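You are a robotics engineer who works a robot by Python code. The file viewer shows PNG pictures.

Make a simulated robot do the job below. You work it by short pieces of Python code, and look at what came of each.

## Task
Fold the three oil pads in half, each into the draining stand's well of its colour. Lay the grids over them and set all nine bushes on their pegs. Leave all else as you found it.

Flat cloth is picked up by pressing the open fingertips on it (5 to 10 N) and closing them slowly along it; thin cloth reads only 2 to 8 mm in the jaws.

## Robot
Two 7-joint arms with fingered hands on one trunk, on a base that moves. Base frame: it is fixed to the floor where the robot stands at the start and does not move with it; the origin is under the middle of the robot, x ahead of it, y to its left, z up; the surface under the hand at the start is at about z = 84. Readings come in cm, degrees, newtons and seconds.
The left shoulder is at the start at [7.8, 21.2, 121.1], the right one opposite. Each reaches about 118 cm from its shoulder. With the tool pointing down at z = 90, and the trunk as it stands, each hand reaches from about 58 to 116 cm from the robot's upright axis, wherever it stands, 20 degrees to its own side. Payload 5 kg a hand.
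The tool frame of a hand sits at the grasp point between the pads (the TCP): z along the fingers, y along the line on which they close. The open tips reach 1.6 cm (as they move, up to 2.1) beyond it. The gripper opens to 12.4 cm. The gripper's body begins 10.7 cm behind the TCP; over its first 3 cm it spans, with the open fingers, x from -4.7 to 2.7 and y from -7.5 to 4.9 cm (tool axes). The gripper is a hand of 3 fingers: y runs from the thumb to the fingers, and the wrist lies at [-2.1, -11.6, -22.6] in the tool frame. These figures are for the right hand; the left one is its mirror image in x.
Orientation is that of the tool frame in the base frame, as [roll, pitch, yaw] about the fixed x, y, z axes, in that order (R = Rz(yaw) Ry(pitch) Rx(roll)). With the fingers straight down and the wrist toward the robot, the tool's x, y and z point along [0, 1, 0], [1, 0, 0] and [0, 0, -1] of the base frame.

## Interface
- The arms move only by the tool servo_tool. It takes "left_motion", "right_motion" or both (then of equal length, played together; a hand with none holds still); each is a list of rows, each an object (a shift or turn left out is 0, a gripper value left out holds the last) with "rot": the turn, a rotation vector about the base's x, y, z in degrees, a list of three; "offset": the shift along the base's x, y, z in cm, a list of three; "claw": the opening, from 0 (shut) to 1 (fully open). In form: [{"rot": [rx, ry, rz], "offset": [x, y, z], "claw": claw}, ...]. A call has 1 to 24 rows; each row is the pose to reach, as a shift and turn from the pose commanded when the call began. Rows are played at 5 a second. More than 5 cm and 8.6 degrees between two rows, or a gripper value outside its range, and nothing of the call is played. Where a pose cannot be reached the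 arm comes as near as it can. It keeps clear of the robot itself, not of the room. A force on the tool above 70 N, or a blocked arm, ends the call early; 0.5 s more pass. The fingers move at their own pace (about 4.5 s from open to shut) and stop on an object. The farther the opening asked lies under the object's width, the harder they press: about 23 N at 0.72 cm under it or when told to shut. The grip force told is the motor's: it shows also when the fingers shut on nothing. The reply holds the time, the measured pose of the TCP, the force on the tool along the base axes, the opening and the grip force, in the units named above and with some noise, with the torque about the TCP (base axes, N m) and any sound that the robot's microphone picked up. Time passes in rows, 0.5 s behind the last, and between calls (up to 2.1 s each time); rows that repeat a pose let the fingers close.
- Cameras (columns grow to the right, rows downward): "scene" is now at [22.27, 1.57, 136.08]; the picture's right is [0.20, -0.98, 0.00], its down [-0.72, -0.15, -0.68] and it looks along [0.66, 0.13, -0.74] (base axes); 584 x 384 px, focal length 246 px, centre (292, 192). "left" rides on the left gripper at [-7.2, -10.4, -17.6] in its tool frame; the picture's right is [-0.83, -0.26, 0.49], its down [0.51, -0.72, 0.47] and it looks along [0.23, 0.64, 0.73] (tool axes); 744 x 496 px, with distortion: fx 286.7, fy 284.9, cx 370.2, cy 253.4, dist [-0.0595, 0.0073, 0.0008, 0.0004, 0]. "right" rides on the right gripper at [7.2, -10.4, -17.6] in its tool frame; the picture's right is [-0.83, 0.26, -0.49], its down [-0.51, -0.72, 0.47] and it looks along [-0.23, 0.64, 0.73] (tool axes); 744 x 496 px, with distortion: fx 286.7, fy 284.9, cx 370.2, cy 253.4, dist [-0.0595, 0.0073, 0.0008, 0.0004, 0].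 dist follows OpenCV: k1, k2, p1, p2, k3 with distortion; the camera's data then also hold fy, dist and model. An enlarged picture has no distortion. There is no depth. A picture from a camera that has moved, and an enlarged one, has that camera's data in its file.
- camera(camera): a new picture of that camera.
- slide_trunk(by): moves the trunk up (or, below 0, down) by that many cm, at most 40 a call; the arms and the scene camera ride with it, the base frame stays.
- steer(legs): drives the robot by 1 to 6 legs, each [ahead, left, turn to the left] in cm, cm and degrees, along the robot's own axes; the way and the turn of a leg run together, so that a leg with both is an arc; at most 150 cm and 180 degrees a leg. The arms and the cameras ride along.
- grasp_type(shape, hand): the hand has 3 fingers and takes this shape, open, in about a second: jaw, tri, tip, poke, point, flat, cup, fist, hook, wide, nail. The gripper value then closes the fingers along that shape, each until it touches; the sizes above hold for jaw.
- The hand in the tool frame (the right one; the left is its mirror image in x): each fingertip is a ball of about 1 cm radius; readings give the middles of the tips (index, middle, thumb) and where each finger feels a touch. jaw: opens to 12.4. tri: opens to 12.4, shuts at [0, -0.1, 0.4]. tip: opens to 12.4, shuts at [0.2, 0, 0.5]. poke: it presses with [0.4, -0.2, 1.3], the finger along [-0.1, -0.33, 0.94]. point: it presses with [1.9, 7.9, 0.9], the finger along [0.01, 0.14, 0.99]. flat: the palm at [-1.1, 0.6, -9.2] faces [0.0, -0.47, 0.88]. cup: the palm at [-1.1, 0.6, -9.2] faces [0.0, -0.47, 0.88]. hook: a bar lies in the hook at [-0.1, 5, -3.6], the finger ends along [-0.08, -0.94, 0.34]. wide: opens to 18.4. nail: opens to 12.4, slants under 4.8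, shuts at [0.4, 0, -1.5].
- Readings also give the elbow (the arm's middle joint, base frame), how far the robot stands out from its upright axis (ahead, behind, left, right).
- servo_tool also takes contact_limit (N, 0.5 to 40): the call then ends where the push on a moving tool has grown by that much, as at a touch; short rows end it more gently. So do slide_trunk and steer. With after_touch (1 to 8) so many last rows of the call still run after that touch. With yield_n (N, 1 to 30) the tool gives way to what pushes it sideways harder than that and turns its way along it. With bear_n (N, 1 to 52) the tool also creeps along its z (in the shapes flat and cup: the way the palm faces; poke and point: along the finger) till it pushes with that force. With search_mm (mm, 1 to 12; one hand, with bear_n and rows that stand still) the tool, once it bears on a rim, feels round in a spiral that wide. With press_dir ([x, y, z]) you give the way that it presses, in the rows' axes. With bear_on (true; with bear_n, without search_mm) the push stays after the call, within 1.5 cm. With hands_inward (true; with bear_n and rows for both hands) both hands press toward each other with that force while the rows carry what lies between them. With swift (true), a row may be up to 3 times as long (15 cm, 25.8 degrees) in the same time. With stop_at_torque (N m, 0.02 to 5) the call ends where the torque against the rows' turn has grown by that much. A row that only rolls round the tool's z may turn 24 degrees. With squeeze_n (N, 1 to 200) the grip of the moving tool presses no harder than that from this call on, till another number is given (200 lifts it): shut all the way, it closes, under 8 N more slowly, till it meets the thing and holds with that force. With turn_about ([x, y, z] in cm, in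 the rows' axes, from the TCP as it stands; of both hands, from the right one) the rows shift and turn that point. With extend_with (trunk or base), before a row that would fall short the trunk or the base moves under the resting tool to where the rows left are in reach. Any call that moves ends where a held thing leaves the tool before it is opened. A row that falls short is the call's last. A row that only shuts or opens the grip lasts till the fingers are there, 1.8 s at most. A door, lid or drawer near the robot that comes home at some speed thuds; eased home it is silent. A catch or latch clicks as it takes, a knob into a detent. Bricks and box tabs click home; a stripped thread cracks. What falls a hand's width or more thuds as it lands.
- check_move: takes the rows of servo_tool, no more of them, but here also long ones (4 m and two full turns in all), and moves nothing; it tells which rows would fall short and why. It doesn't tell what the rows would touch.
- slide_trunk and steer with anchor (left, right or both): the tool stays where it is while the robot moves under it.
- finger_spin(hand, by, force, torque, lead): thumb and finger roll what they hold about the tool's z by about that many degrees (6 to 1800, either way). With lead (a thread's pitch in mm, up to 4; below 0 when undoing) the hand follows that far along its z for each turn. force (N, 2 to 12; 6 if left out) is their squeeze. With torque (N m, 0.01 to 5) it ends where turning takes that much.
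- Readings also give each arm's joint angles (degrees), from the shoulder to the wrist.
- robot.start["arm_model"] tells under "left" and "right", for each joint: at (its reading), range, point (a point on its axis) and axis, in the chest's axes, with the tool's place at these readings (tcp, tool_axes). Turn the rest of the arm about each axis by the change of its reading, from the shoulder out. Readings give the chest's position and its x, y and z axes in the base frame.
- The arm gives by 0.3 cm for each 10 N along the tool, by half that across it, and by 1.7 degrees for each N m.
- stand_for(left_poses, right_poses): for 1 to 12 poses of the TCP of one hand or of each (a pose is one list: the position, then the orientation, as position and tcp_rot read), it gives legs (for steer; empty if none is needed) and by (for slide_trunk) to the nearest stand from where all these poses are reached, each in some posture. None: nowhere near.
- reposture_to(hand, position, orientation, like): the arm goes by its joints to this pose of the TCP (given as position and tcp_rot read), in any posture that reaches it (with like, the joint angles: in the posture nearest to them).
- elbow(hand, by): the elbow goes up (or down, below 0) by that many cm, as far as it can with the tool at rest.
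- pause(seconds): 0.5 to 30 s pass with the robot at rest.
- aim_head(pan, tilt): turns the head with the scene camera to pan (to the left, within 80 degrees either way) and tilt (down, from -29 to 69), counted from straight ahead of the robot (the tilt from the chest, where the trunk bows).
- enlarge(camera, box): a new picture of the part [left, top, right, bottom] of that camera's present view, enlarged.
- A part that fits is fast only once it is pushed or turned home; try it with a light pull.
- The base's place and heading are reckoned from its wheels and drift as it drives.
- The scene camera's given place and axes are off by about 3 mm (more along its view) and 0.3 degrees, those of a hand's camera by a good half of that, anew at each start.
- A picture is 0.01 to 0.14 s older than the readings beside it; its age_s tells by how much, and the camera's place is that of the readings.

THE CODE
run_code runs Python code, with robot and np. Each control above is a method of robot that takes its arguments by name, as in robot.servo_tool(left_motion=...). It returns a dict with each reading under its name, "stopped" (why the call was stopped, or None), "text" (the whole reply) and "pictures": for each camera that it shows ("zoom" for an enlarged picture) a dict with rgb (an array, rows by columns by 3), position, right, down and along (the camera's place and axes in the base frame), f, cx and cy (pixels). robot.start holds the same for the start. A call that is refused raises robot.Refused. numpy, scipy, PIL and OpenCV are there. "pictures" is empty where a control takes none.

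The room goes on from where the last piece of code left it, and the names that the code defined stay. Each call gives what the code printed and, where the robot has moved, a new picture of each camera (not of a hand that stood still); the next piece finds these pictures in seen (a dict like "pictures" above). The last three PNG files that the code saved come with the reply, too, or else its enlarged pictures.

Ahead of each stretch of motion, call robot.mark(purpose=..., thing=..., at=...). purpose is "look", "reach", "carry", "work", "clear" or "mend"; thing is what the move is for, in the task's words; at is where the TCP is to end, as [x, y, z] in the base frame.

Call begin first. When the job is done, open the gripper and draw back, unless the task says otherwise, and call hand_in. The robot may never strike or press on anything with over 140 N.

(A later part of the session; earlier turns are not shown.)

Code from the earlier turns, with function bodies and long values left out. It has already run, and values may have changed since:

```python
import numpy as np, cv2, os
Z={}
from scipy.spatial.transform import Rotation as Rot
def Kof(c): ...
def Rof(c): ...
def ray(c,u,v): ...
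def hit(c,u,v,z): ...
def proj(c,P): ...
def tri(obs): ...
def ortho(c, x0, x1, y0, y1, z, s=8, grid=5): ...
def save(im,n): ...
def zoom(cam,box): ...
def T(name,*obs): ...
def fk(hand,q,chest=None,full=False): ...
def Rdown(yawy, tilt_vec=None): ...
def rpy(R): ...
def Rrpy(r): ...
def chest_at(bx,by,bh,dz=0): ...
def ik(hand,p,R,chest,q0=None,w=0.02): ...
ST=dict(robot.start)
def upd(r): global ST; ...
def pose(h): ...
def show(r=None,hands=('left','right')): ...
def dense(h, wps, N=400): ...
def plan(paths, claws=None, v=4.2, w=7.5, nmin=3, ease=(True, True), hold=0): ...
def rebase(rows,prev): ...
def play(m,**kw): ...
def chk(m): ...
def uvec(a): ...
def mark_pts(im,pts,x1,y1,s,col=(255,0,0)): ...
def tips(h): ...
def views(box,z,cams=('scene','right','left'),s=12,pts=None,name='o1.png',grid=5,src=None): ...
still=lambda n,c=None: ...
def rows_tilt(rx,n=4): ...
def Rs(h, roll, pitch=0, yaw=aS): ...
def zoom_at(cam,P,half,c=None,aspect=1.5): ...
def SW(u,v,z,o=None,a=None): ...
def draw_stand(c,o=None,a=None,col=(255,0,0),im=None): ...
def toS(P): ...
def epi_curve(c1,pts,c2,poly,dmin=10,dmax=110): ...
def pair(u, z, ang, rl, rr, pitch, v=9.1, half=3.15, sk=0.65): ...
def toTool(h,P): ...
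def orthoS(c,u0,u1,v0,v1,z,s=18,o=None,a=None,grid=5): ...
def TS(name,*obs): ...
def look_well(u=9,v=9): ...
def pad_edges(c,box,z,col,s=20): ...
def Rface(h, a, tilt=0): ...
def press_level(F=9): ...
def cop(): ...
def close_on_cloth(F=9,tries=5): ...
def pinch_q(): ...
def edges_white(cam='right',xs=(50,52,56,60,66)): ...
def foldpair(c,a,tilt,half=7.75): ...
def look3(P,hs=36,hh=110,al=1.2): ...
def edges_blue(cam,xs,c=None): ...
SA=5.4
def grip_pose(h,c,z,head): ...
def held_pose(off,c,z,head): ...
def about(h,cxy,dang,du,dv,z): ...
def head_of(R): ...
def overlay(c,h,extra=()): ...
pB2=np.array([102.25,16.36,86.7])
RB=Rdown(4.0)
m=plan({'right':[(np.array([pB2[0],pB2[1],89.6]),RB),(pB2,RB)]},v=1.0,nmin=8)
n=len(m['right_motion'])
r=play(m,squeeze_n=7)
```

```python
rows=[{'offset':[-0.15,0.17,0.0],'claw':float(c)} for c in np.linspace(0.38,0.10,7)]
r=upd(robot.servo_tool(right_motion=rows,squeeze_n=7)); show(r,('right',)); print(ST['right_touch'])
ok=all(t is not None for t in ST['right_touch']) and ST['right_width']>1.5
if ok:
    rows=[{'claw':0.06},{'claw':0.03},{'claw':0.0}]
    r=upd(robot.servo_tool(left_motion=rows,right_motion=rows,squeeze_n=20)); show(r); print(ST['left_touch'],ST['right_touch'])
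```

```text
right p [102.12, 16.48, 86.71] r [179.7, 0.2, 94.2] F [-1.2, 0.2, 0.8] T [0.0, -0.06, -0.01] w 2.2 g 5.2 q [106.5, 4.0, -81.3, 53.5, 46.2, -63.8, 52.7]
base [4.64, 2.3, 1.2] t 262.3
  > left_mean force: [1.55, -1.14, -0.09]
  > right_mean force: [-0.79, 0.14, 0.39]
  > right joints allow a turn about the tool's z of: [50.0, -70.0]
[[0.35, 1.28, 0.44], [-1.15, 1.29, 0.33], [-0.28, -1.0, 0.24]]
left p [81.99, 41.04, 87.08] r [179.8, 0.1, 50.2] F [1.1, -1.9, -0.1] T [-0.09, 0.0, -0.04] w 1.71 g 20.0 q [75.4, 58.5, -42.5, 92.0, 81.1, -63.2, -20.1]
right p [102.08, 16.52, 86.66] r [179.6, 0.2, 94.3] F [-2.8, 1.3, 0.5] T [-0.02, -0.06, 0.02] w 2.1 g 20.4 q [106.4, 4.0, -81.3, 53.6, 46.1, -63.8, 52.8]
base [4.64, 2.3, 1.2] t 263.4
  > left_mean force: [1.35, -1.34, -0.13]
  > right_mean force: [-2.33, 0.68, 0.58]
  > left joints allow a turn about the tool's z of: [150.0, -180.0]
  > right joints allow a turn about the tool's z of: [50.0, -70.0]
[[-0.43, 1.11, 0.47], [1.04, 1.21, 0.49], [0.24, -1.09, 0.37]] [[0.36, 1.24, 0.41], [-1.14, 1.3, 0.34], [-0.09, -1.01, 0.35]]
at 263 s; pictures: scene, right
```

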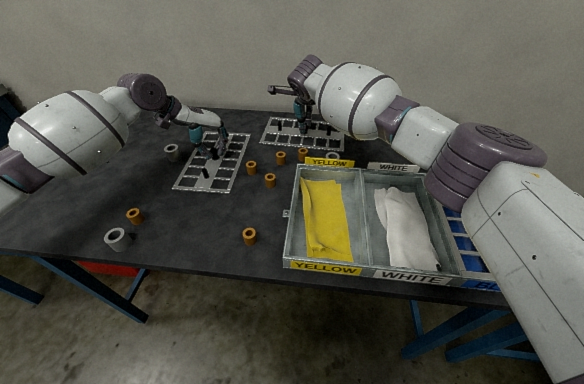

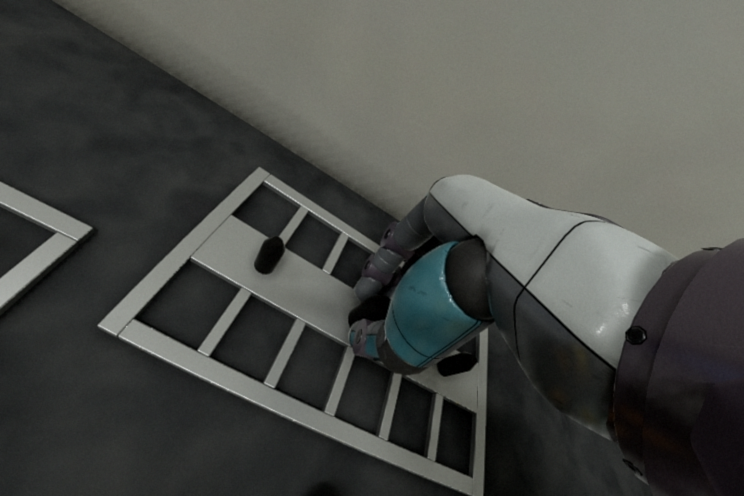

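```python
pR,RR=pose('right')
pf=np.array([67.2,-14.8,95.4]); Rf=Rdown(97.6)
path=[(pR+[0,0,5.5],Rdown(4.2)),(pR+[-1.3,-1.0,10.3],Rdown(8)),(np.array([85.,0.,98.3]),Rdown(52)),(pf+np.array([1.0,0.9,1.5]),Rdown(93.5)),(pf,Rf)]
m=plan({'right':path},v=3.6,w=6.5); c=chk(m)
if 'every row' in c['text']:
    robot.mark(purpose='carry',thing='grid for the white well',at=[float(x) for x in pf])
    r=play(m); show(r,('right',)); print(ST['right_touch'])
    Z['r8']=robot.camera(camera='right')['pictures']['right']
    Z['r8a']=zoom('right',[70,270,310,430]); Z['r8b']=zoom('right',[200,100,440,260]); Z['r8c']=zoom('right',[290,336,530,496])
    zg=ST['right_position'][2]-1.97
    save(np.hstack([orthoS(Z['r8'],-3,33,12,40,88.85,s=22,grid=2),orthoS(Z['r8'],-3,33,12,40,zg,s=22,grid=2)]),'a.png')
    save(np.hstack([orthoS(Z['r8b'],-1,13,15,26,zg,s=45,grid=1),orthoS(Z['r8a'],-1,13,27,37,zg,s=45,grid=1),orthoS(Z['r8c'],17,31,27,37,zg,s=45,grid=1)]),'b.png')
    save(np.hstack([orthoS(Z['r8b'],-1,13,15,26,88.85,s=45,grid=1),orthoS(Z['r8a'],-1,13,27,37,88.85,s=45,grid=1),orthoS(Z['r8c'],17,31,27,37,88.85,s=45,grid=1)]),'c.png')
```

```text
20 rows: every row is in reach
right fingertips at the last pose, as now bent (base frame): [[66.1, -13.2, 95.0], [68.6, -12.8, 95.0], [67.4, -16.6, 95.1]]
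right p [67.21, -14.86, 95.35] r [-179.7, -0.1, -172.8] F [-0.5, 0.3, -4.3] T [-0.08, -0.07, -0.03] w 1.99 g 19.8 q [97.3, 57.9, -66.1, 110.0, 108.0, -73.6, -49.1]
base [4.64, 2.3, 1.2] t 267.8
  > right joints allow a turn about the tool's z of: [190.0, -140.0]
[[0.49, 1.41, 0.38], [-1.16, 1.35, 0.37], [-0.14, -0.85, 0.31]]
at 268 s; pictures: scene, right, a.png, b.png, c.png
```

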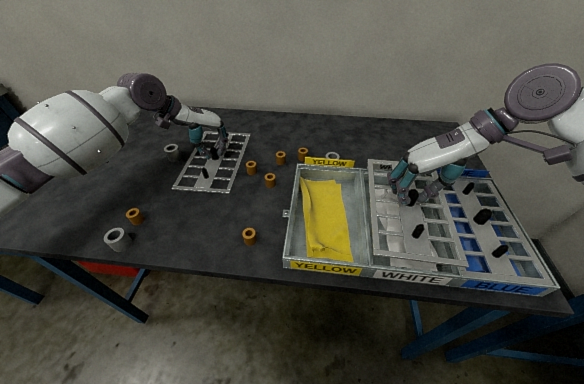

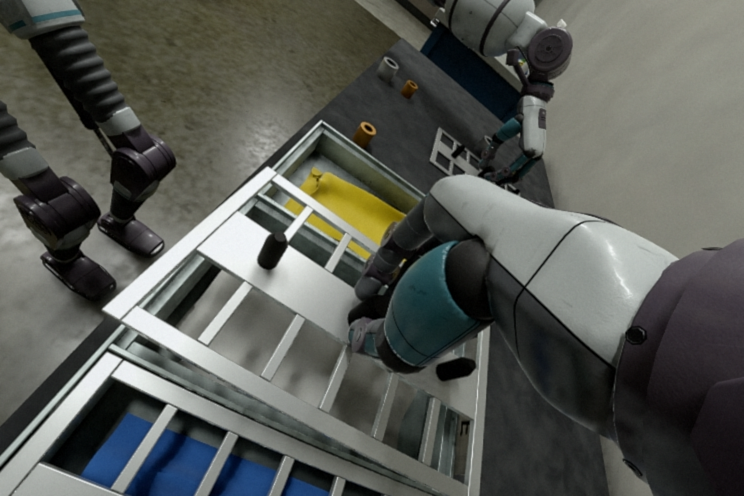

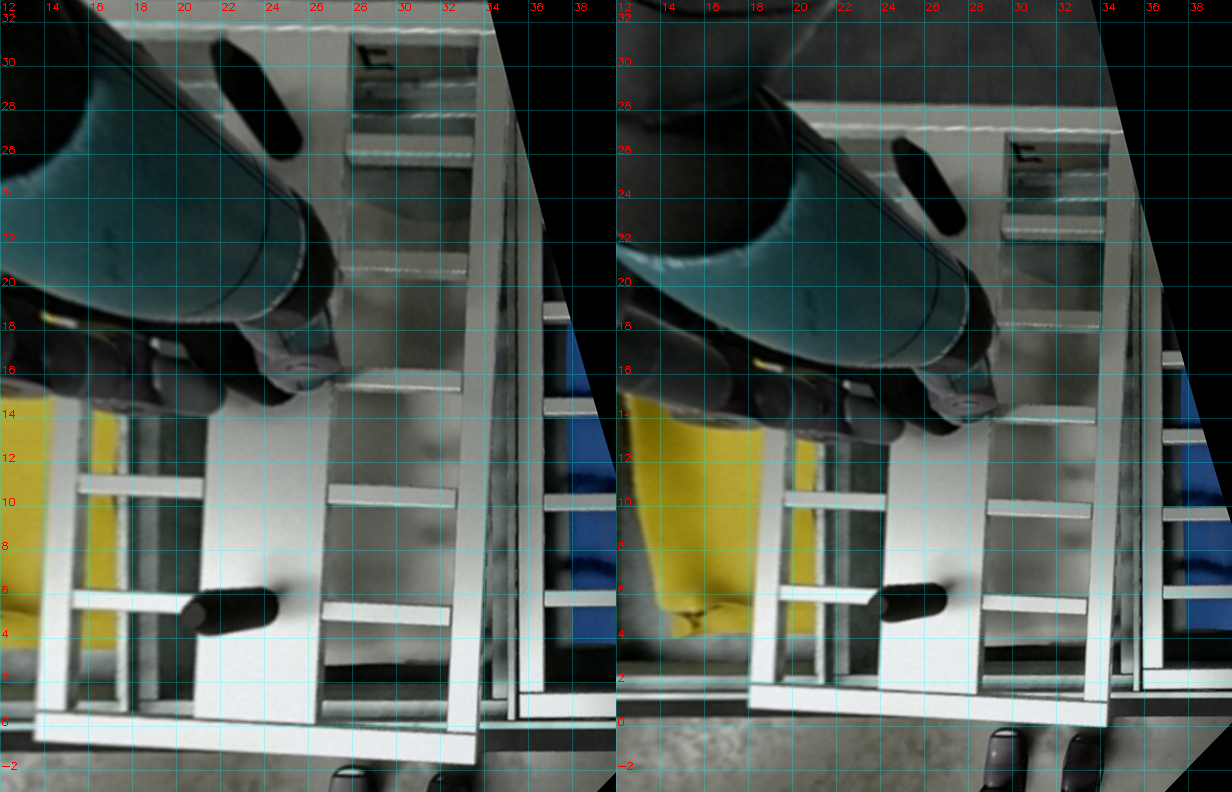

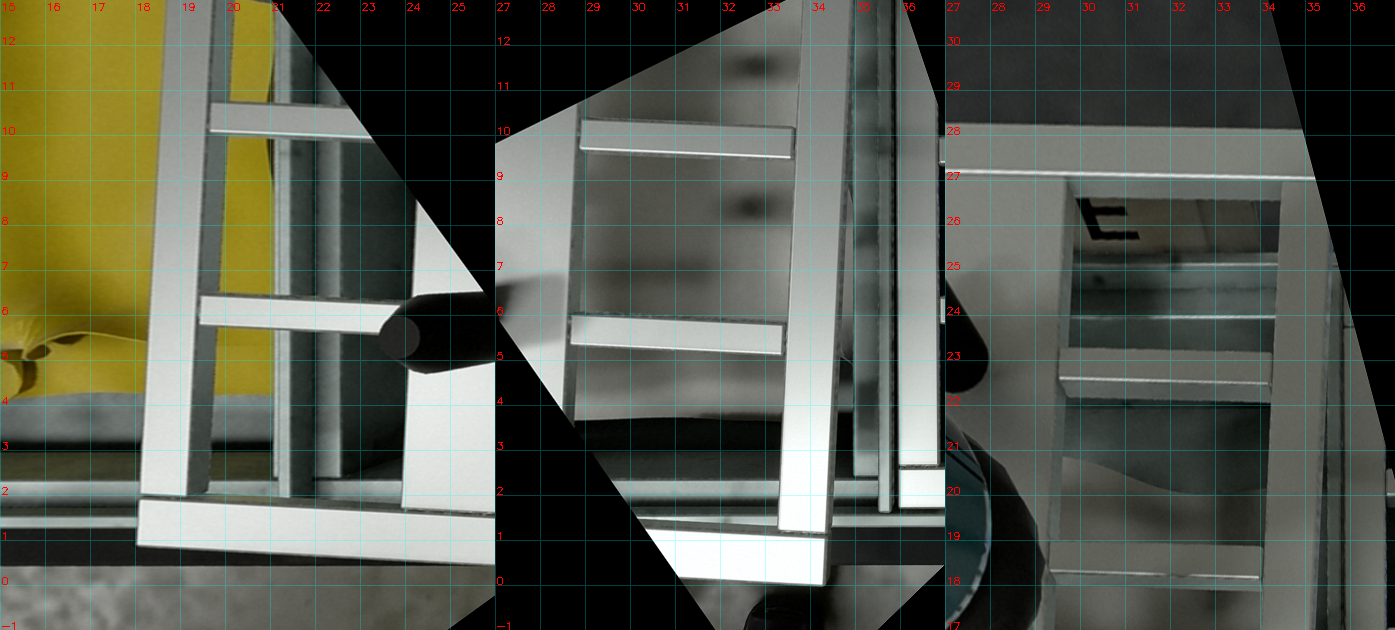

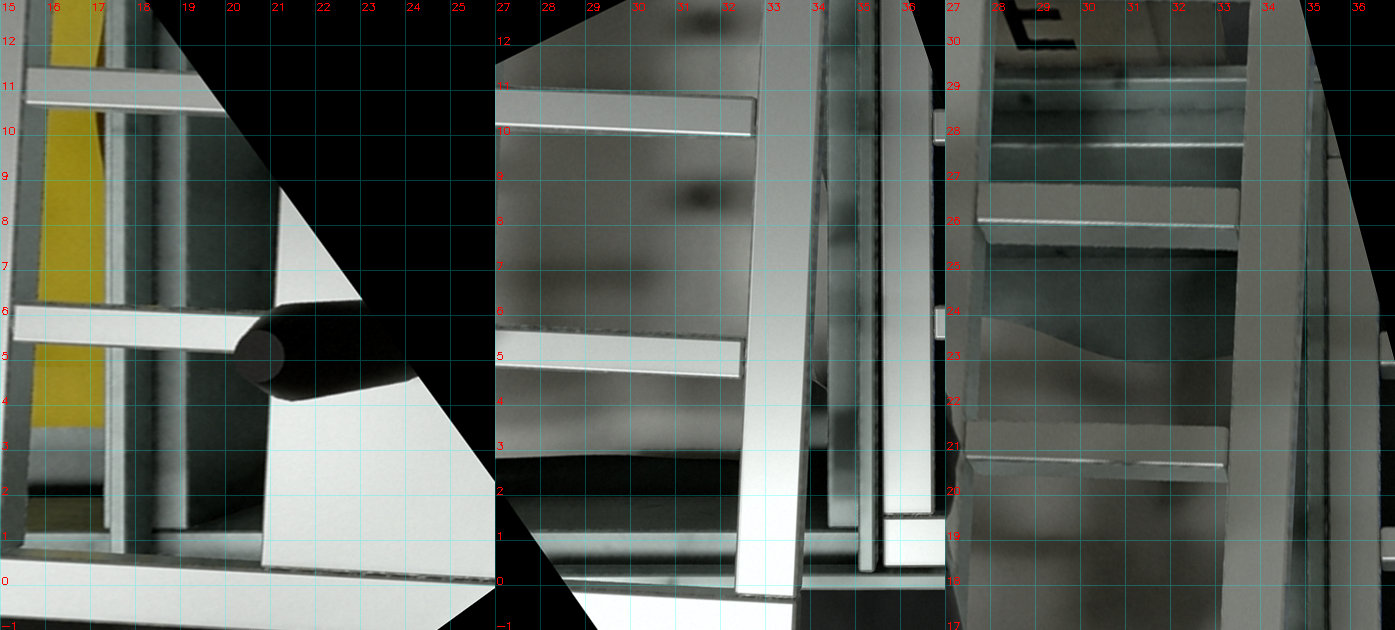

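```python
pn,Rn=about('right',SW(14.45,26.7,0),2.6,0.12,-0.3,92.25); hd=head_of(Rn); print(pn,hd)
Rn=Rdown(hd)
robot.mark(purpose='carry',thing='grid for the white well',at=[float(pn[0]),float(pn[1]),90.8])
m=plan({'right':[(np.array([pn[0],pn[1],94.4]),Rn),(pn,Rn)]},v=1.2,w=2)
r=play(m,contact_limit=4); show(r,('right',))
Z['r9a']=zoom('right',[70,270,250,390]); Z['r9b']=zoom('right',[220,130,340,210]); Z['r9c']=zoom('right',[290,336,530,496])
zg=ST['right_position'][2]-1.97
save(np.vstack([np.hstack([orthoS(Z['r9b'],-1,4,15,22,z_,s=64,grid=1),orthoS(Z['r9a'],-1,4,30,37,z_,s=64,grid=1),orthoS(Z['r9c'],25,30,30,37,z_,s=64,grid=1)]) for z_ in (zg,88.85)]),'a.png')
```

```text
[ 67.31 -14.56  92.25] 99.80052360329472
right p [67.37, -14.6, 92.28] r [179.9, -0.1, -170.2] F [-0.3, 0.0, -4.5] T [-0.04, -0.05, -0.02] w 2.03 g 20.2 q [94.7, 56.9, -66.4, 108.6, 107.5, -73.2, -53.2]
base [4.64, 2.3, 1.2] t 269.7
  > right joints allow a turn about the tool's z of: [190.0, -140.0]
at 270 s; pictures: scene, right, a.png
```

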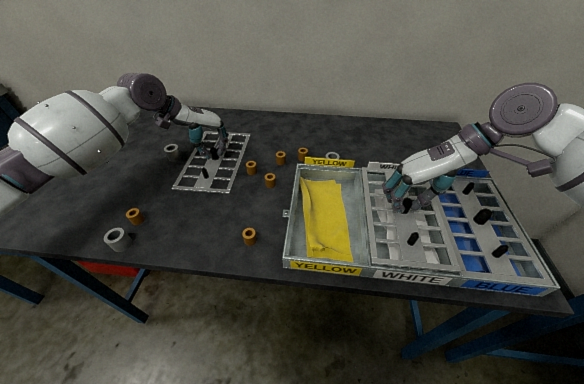

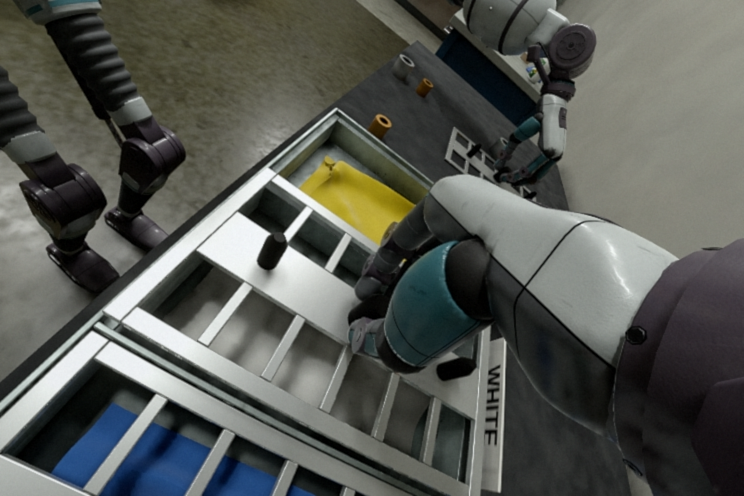

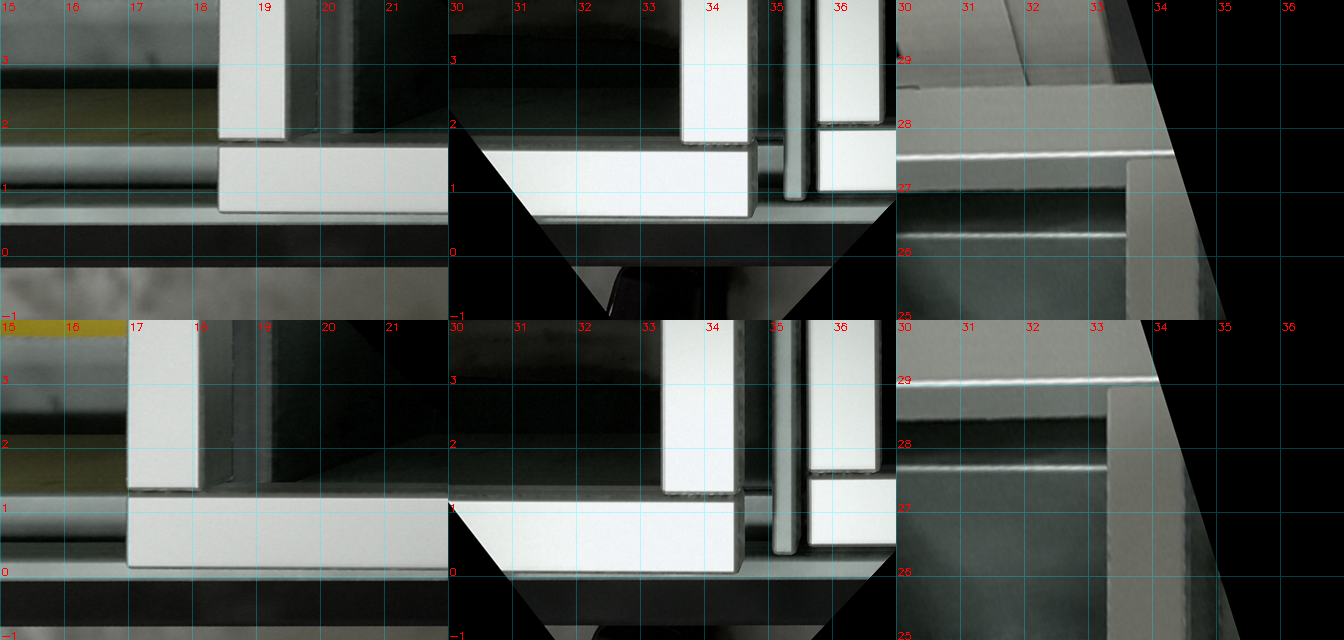

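```python
d=-0.15*uvec(SA)
rows=[{'offset':[float(d[0]),float(d[1]),float(dz)]} for dz in (-0.15,-0.55,-0.9,-1.2,-1.4,-1.6,-1.8,-2.0)]
r=upd(robot.servo_tool(right_motion=rows,contact_limit=5)); show(r,('right',))
Z['r10a']=zoom('right',[70,270,250,390]); Z['r10b']=zoom('right',[220,130,340,210]); Z['r10c']=zoom('right',[370,356,580,496])
Z['s10a']=zoom('scene',[350,150,470,230])
save(np.hstack([orthoS(Z['r10b'],-1,4,15,22,88.85,s=80,grid=1),orthoS(Z['r10a'],-1,4,30,37,88.85,s=80,grid=1)]),'a.png')
save(Z['r10c']['rgb'],'b.png'); save(Z['s10a']['rgb'],'c.png')
```

```text
STOPPED: stopped in row 7 (right hand): the force on the tool changed by as much as was asked; the commanded pose now lies on the row's line, as far along as the tool got
right p [67.22, -14.59, 90.96] r [179.9, -0.1, -170.2] F [-0.4, 0.0, -4.5] T [-0.01, -0.05, -0.02] w 1.99 g 19.6 q [93.5, 56.9, -66.6, 108.5, 106.7, -72.4, -53.8]
base [4.64, 2.3, 1.2] t 271.7
  > right joints allow a turn about the tool's z of: [190.0, -140.0]
  > stopped in row 7 (right hand): the force on the tool changed by as much as was asked; the commanded pose now lies on the row's line, as far along as the tool got
at 272 s; pictures: scene, right, a.png, b.png, c.png
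```

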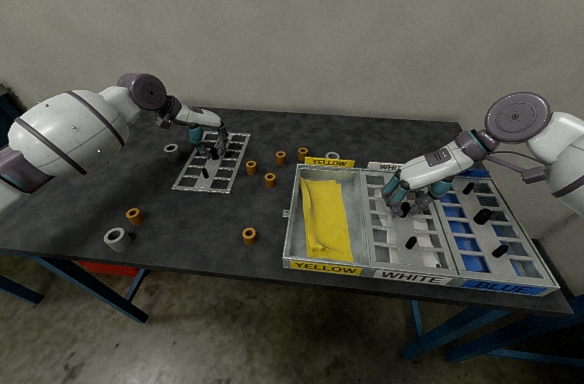

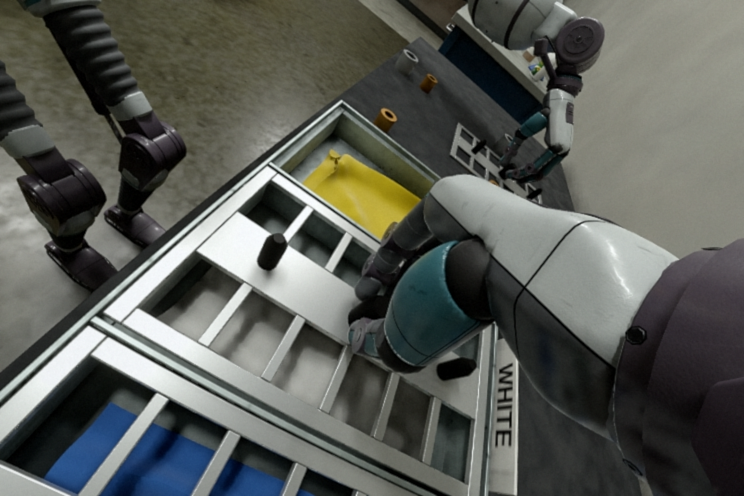

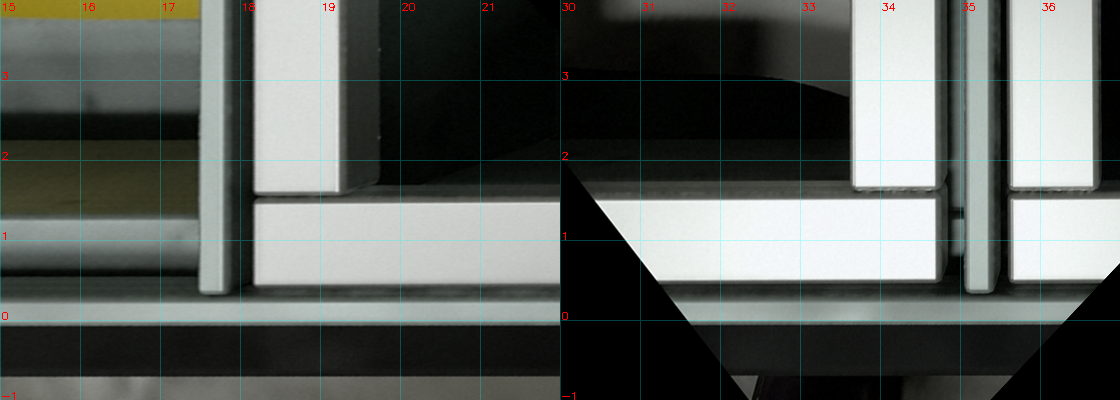

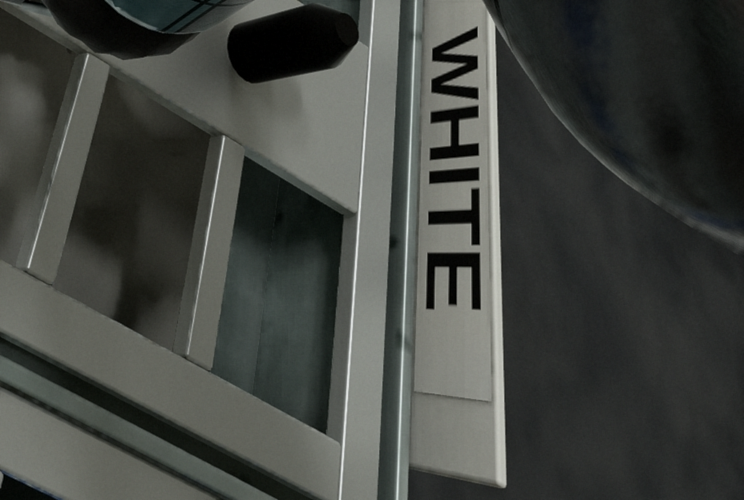

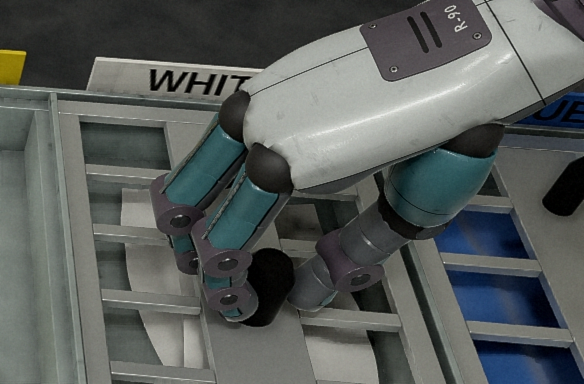

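```python
pR,RR=pose('right')
robot.mark(purpose='clear',thing='grid in the white well',at=[float(x) for x in pR])
r=upd(robot.servo_tool(right_motion=[{'offset':[0,0,-0.15]},{'offset':[0,0,-0.15],'claw':0.55}])); show(r,('right',))
pR,RR=pose('right'); pL,RL=pose('left')
offA=np.array([0.33,0.05,0])
pf,Rf=held_pose(offA,SW(14.5,8.6,0),95.8,-40.8); print(pf)
pathL=[(pL+[0,0,4.5],RL),(pL+[-1.2,-2.8,8.8],RL),(np.array([73.5,21.,97.8]),Rdown(-40.3)),(pf+[0.7,1.7,1.2],Rf),(pf,Rf)]
pathR=[(pR+[0,0,4.0],RR),(pR+[0.5,-0.3,7.0],Rdown(97)),(np.array([70.5,-16,99.6]),Rdown(86)),(np.array([73.5,-16.8,100]),Rdown(74)),(np.array([74,-17,100.]),Rdown(72))]
m=plan({'left':pathL,'right':pathR},v=3.6,w=6.5); c=chk(m)
if 'every row' in c['text']:
    robot.mark(purpose='carry',thing='grid for the yellow well',at=[float(x) for x in pf])
    r=play(m); show(r); print(ST['left_touch'])
```

```text
right p [67.13, -14.54, 90.81] r [179.9, 0.0, -170.2] F [-0.4, 0.1, 0.5] T [-0.06, -0.09, -0.02] w 6.75 g 0.1 q [93.3, 56.9, -66.6, 108.6, 106.6, -72.3, -53.8]
base [4.64, 2.3, 1.2] t 273.6
  > right joints allow a turn about the tool's z of: [190.0, -140.0]
[65.49  3.04 95.8 ]
16 rows: every row is in reach
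left fingertips at the last pose, as now bent (base frame): [[66.2, 1.5, 95.3], [67.9, 3.1, 95.4], [64.0, 4.4, 95.5]]
right fingertips at the last pose, as now bent (base frame): [[74.6, -12.6, 99.5], [76.9, -13.3, 99.5], [72.7, -21.3, 99.7]]
left p [65.47, 3.01, 95.78] r [179.7, 0.1, 49.0] F [0.6, 0.3, -4.5] T [-0.07, 0.11, -0.07] w 1.65 g 20.0 q [84.6, 37.4, -54.6, 126.9, 53.7, -83.9, 31.8]
right p [74.06, -16.96, 99.95] r [179.9, 0.1, 162.2] F [-0.3, 0.1, 0.4] T [-0.07, -0.05, -0.02] w 6.79 g 0.1 q [100.1, 58.5, -63.7, 106.8, 99.5, -68.6, -27.3]
base [4.64, 2.3, 1.2] t 277.2
  > left joints allow a turn about the tool's z of: [210.0, -120.0]
  > right joints allow a turn about the tool's z of: [180.0, -150.0]
[[-0.38, 0.99, 0.53], [1.25, 1.23, 0.5], [0.21, -1.28, 0.35]]
at 277 s; pictures: scene, right, left
```

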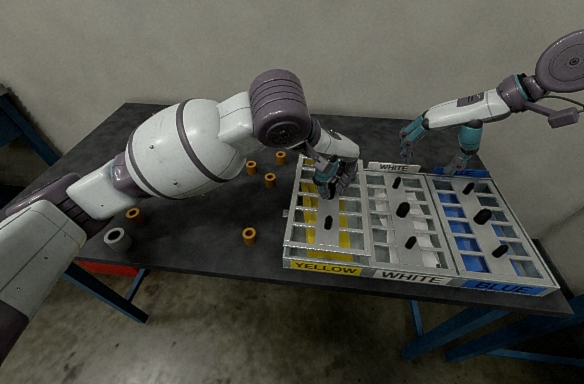

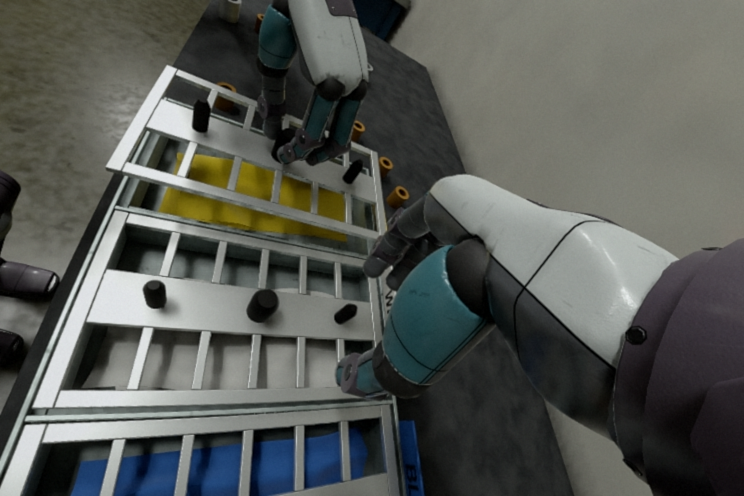

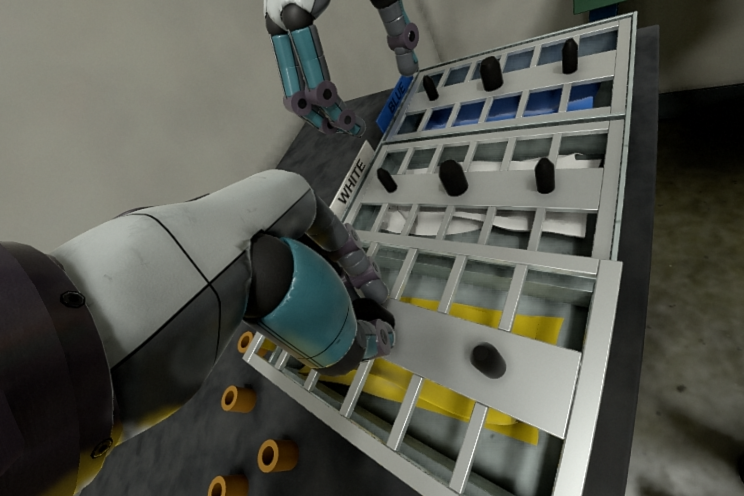

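```python
Z['l11']=seen['left']; Z['r11']=seen['right']; Z['s11']=seen['scene']
Z['l11a']=zoom('left',[430,190,700,370]); Z['l11b']=zoom('left',[380,316,650,496]); Z['l11c']=zoom('left',[190,300,370,420])
Z['r11a']=zoom('right',[80,50,410,270])
zg=95.78-2.27
save(np.hstack([orthoS(Z['l11'],-3,33,-4,24,89.1,s=22,grid=2),orthoS(Z['l11'],-3,33,-4,24,zg,s=22,grid=2)]),'a.png')
save(np.hstack([orthoS(Z['r11a'],-3,33,-4,24,88.85,s=22,grid=2),orthoS(Z['r11a'],-3,33,-4,24,93.1,s=22,grid=2)]),'b.png')
print(toS(Z['l11']['position']),toS(Z['r11']['position']))
```

```text
[  1.73   6.22 113.39] [ 10.02  36.35 117.53]
at 277 s; pictures: a.png, b.png
```

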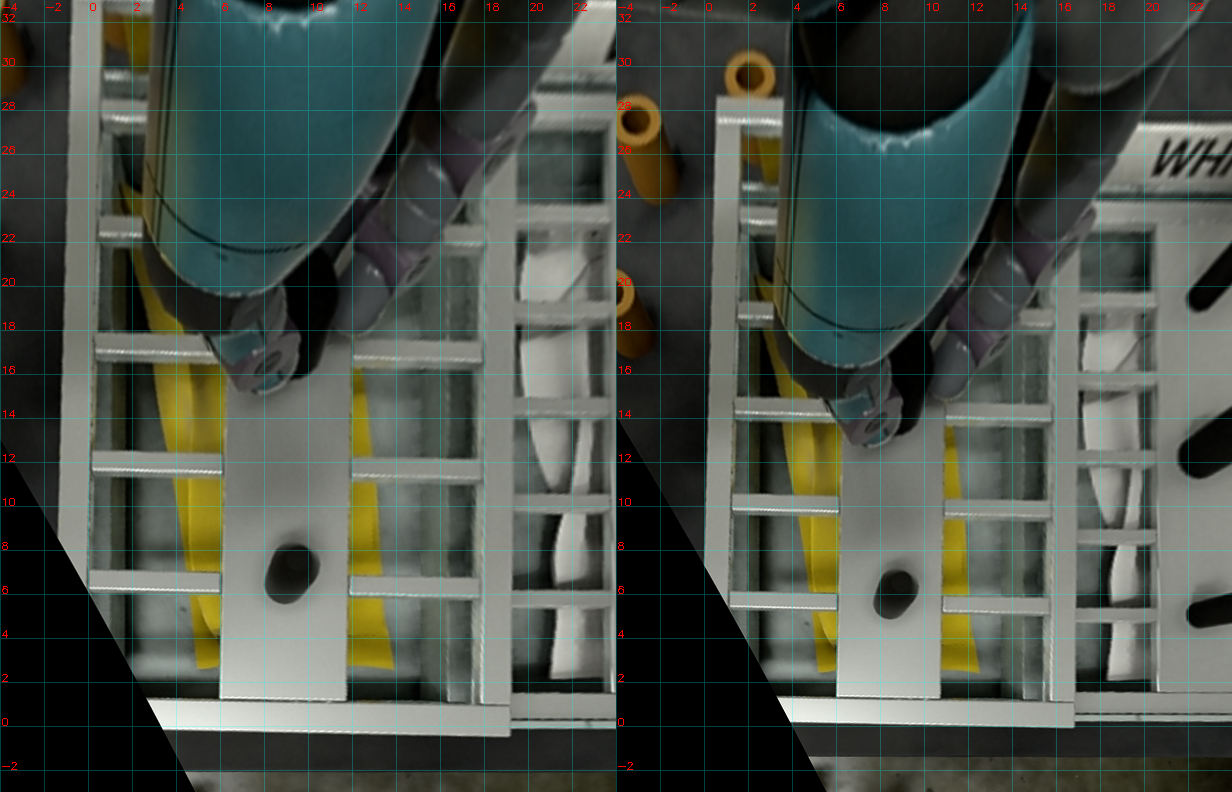

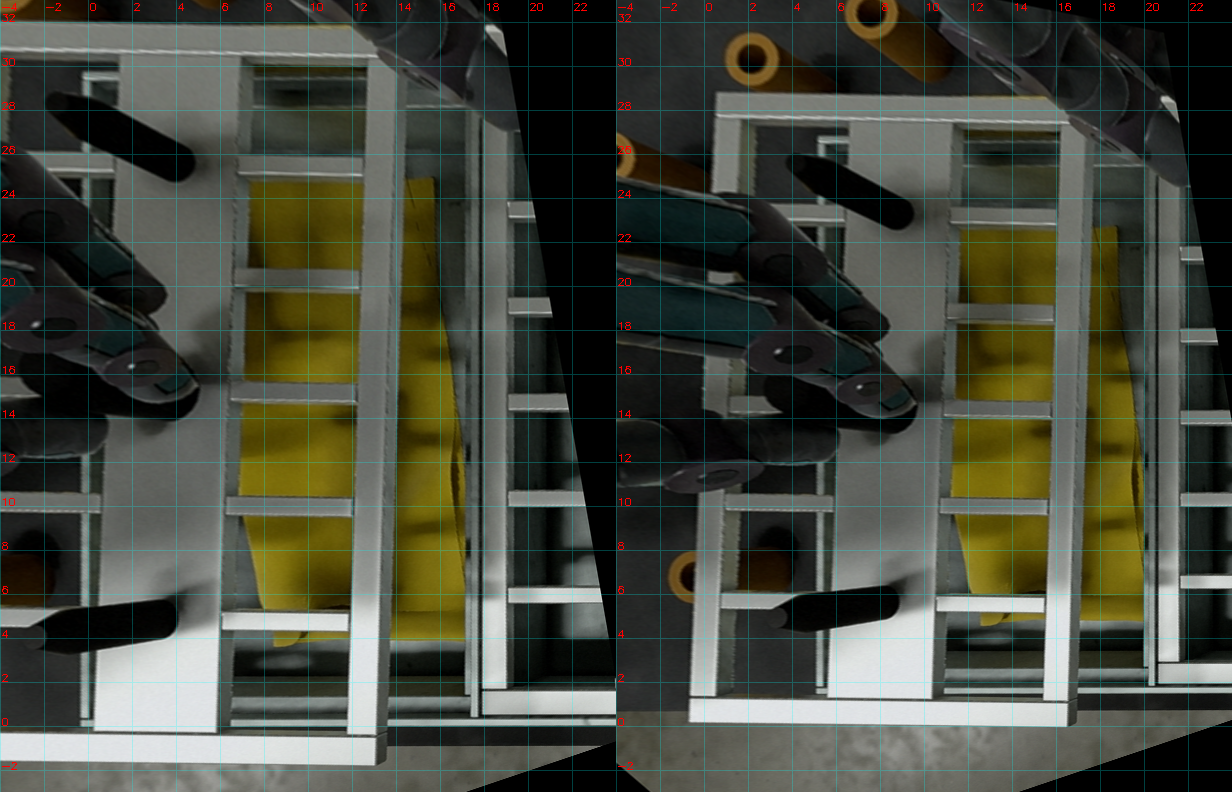

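```python
pn,Rn=about('left',SW(14.4,8.52,0),0.9,0.40,0.1,92.75)
Rn=Rot.from_rotvec(np.radians(-1.0)*uvec(SA+90)).as_matrix()@Rn
print(pn,head_of(Rn))
robot.mark(purpose='carry',thing='grid for the yellow well',at=[float(pn[0]),float(pn[1]),91.25])
m=plan({'left':[(np.array([pn[0],pn[1],94.8]),Rn),(pn,Rn)]},v=1.2,w=2)
r=play(m,contact_limit=4); show(r,('left',))
Z['l12a']=zoom('left',[520,210,670,310]); Z['l12c']=zoom('left',[190,300,370,420])
Z['r12a']=zoom('right',[95,60,275,180]); Z['r12b']=zoom('right',[95,130,275,250]); Z['r12c']=zoom('right',[260,130,440,280])
zg=ST['left_position'][2]-2.27
save(np.vstack([np.hstack([orthoS(Z['l12a'],-1,4,13,20,z_,s=64,grid=1),orthoS(Z['l12c'],25,30,-2,5,z_,s=64,grid=1)]) for z_ in (zg,89.1)]),'a.png')
save(np.vstack([np.hstack([orthoS(Z['r12a'],-1,4,-3,3,z_,s=56,grid=1),orthoS(Z['r12b'],-1,4,14,20,z_,s=56,grid=1),orthoS(Z['r12c'],26,31,-3,3,z_,s=56,grid=1),orthoS(Z['r12c'],26,31,14,20,z_,s=56,grid=1)]) for z_ in (zg-0.3,88.85)]),'b.png')
```

```text
[65.88  2.95 92.75] -40.10757444641387
left p [65.97, 3.03, 92.75] r [179.2, -0.6, 50.0] F [0.0, 0.4, -4.8] T [-0.09, 0.0, -0.02] w 1.65 g 20.0 q [82.0, 37.6, -56.0, 126.4, 49.4, -81.7, 31.9]
base [4.64, 2.3, 1.2] t 279.0
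  > left joints allow a turn about the tool's z of: [210.0, -120.0]
at 279 s; pictures: scene, left, a.png, b.png
```

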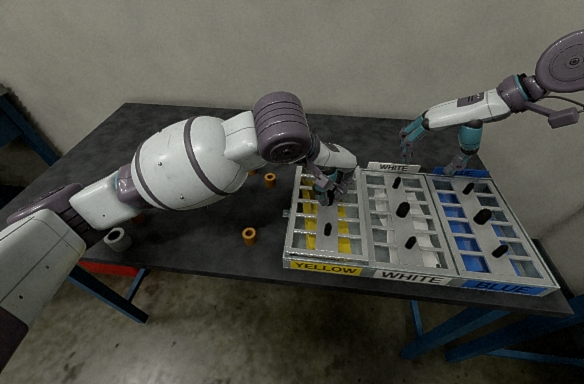

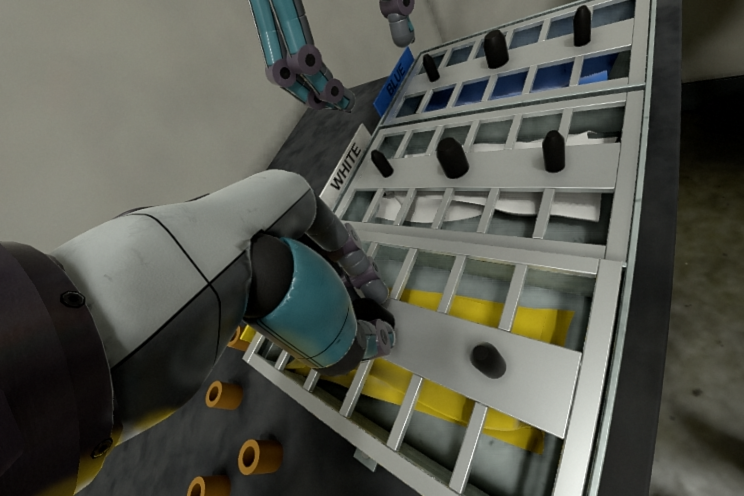

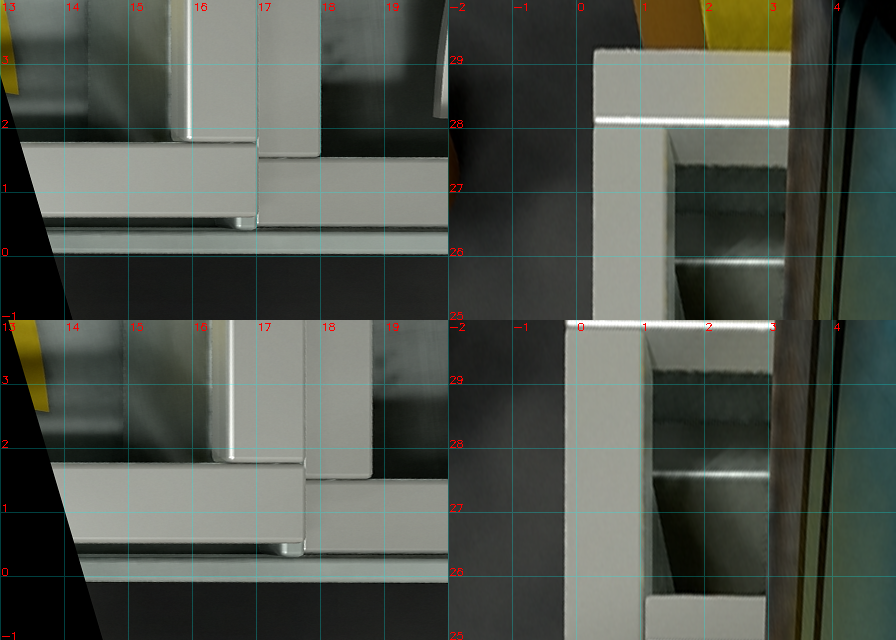

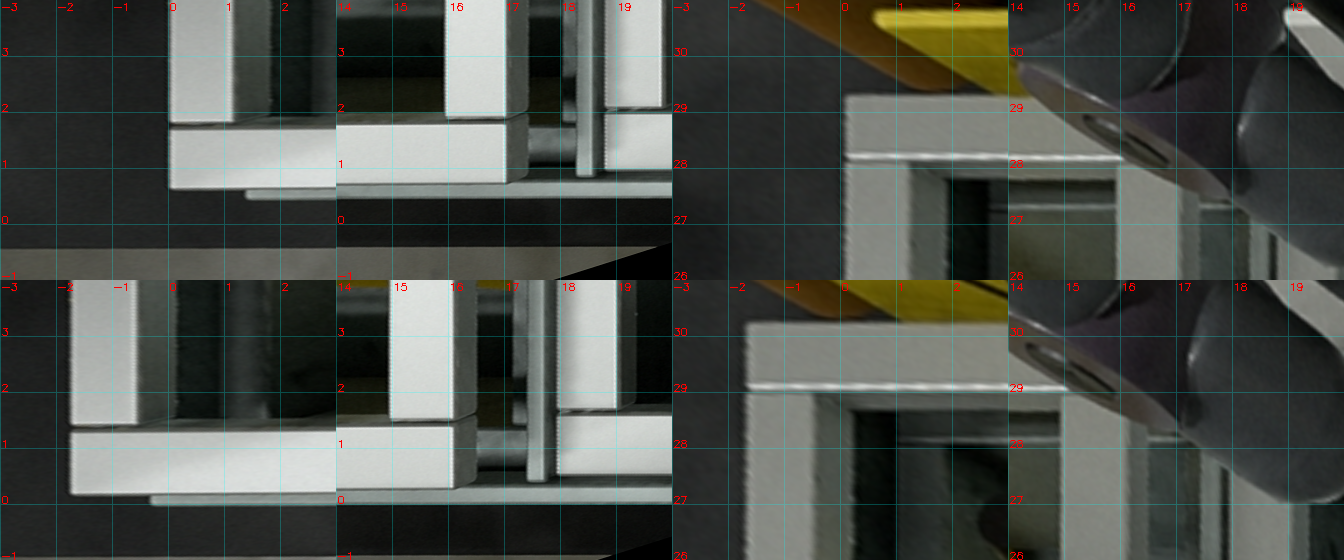

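```python
d=-0.06*uvec(SA)+0.04*uvec(SA-90)
rows=[{'offset':[float(d[0]),float(d[1]),float(dz)]} for dz in (-0.2,-0.6,-0.95,-1.25,-1.45,-1.65,-1.85,-2.05)]
r=upd(robot.servo_tool(left_motion=rows,contact_limit=5)); show(r,('left',))
Z['r13a']=zoom('right',[95,60,425,280]); Z['l13c']=zoom('left',[190,300,370,420])
save(Z['r13a']['rgb'],'a.png'); save(orthoS(Z['r13a'],-2,32,-3,22,88.85,s=26,grid=0),'b.png')
```

```text
STOPPED: stopped in row 8 (left hand): the force on the tool changed by as much as was asked; the commanded pose now lies on the row's line, as far along as the tool got
left p [65.85, 2.95, 91.14] r [179.1, -0.6, 50.0] F [0.0, 0.4, -2.3] T [-0.1, 0.02, -0.03] w 1.65 g 20.2 q [80.5, 37.8, -56.6, 126.2, 47.9, -80.5, 31.6]
base [4.64, 2.3, 1.2] t 281.3
  > left joints allow a turn about the tool's z of: [210.0, -120.0]
  > stopped in row 8 (left hand): the force on the tool changed by as much as was asked; the commanded pose now lies on the row's line, as far along as the tool got
at 281 s; pictures: scene, left, a.png, b.png
```

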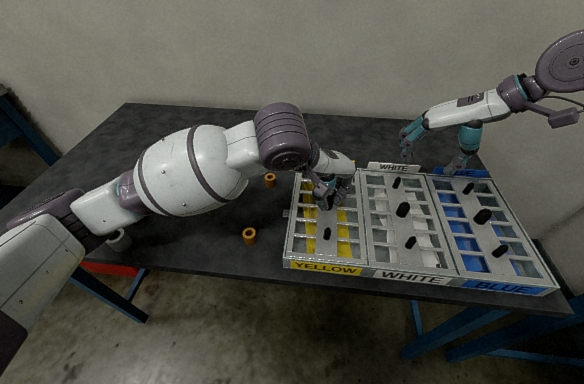

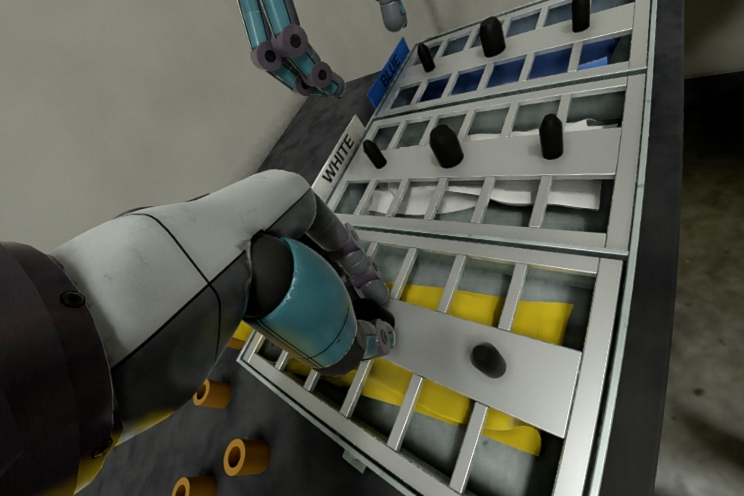

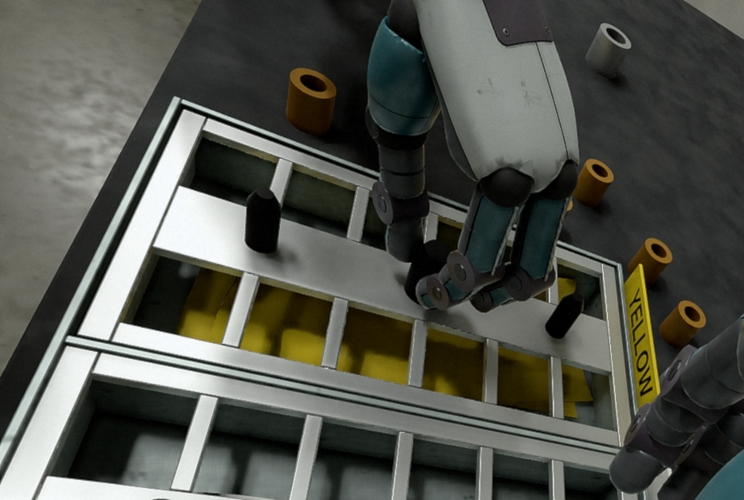

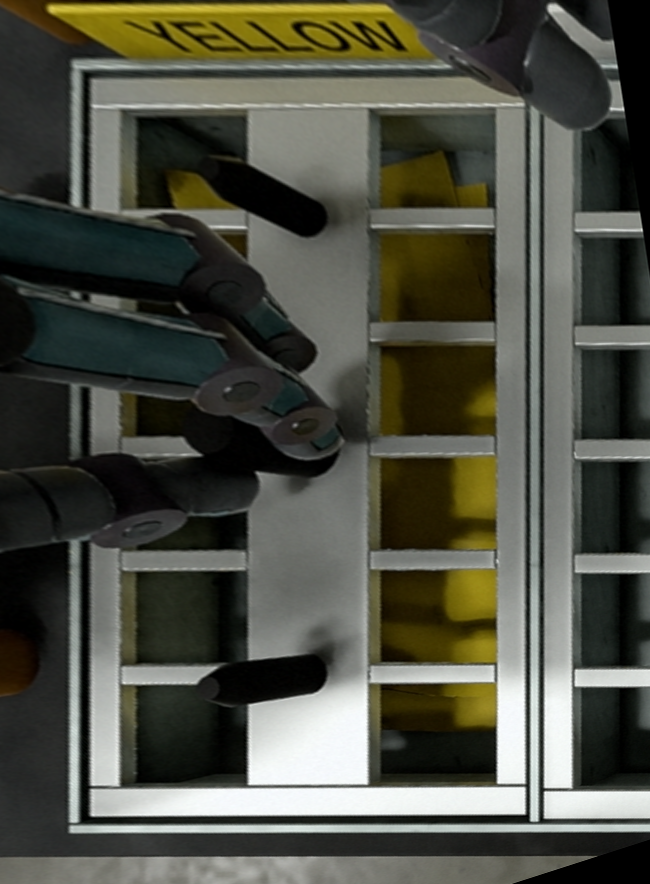

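```python
Z['r14']=robot.camera(camera='right')['pictures']['right']
Z['r14b']=zoom('right',[300,90,450,220])
ims=[ortho(Z['s6'],44,94,-2,60,87.5,s=11,grid=2),ortho(Z['l6'],44,94,-2,60,87.5,s=11,grid=2)]
save(np.hstack(ims),'a.png')
ims=[ortho(Z['l6'],68,94,-2,32,87.5,s=19,grid=2),ortho(Z['r11a'],68,94,-2,32,87.25,s=19,grid=2)]
save(np.hstack(ims),'b.png')
ims=[ortho(Z['s6'],44,94,-2,60,88.4,s=11,grid=2),ortho(Z['l6'],44,94,-2,60,88.4,s=11,grid=2)]
save(np.hstack(ims),'c.png')
```

```text
at 281 s; pictures: a.png, b.png, c.png
```

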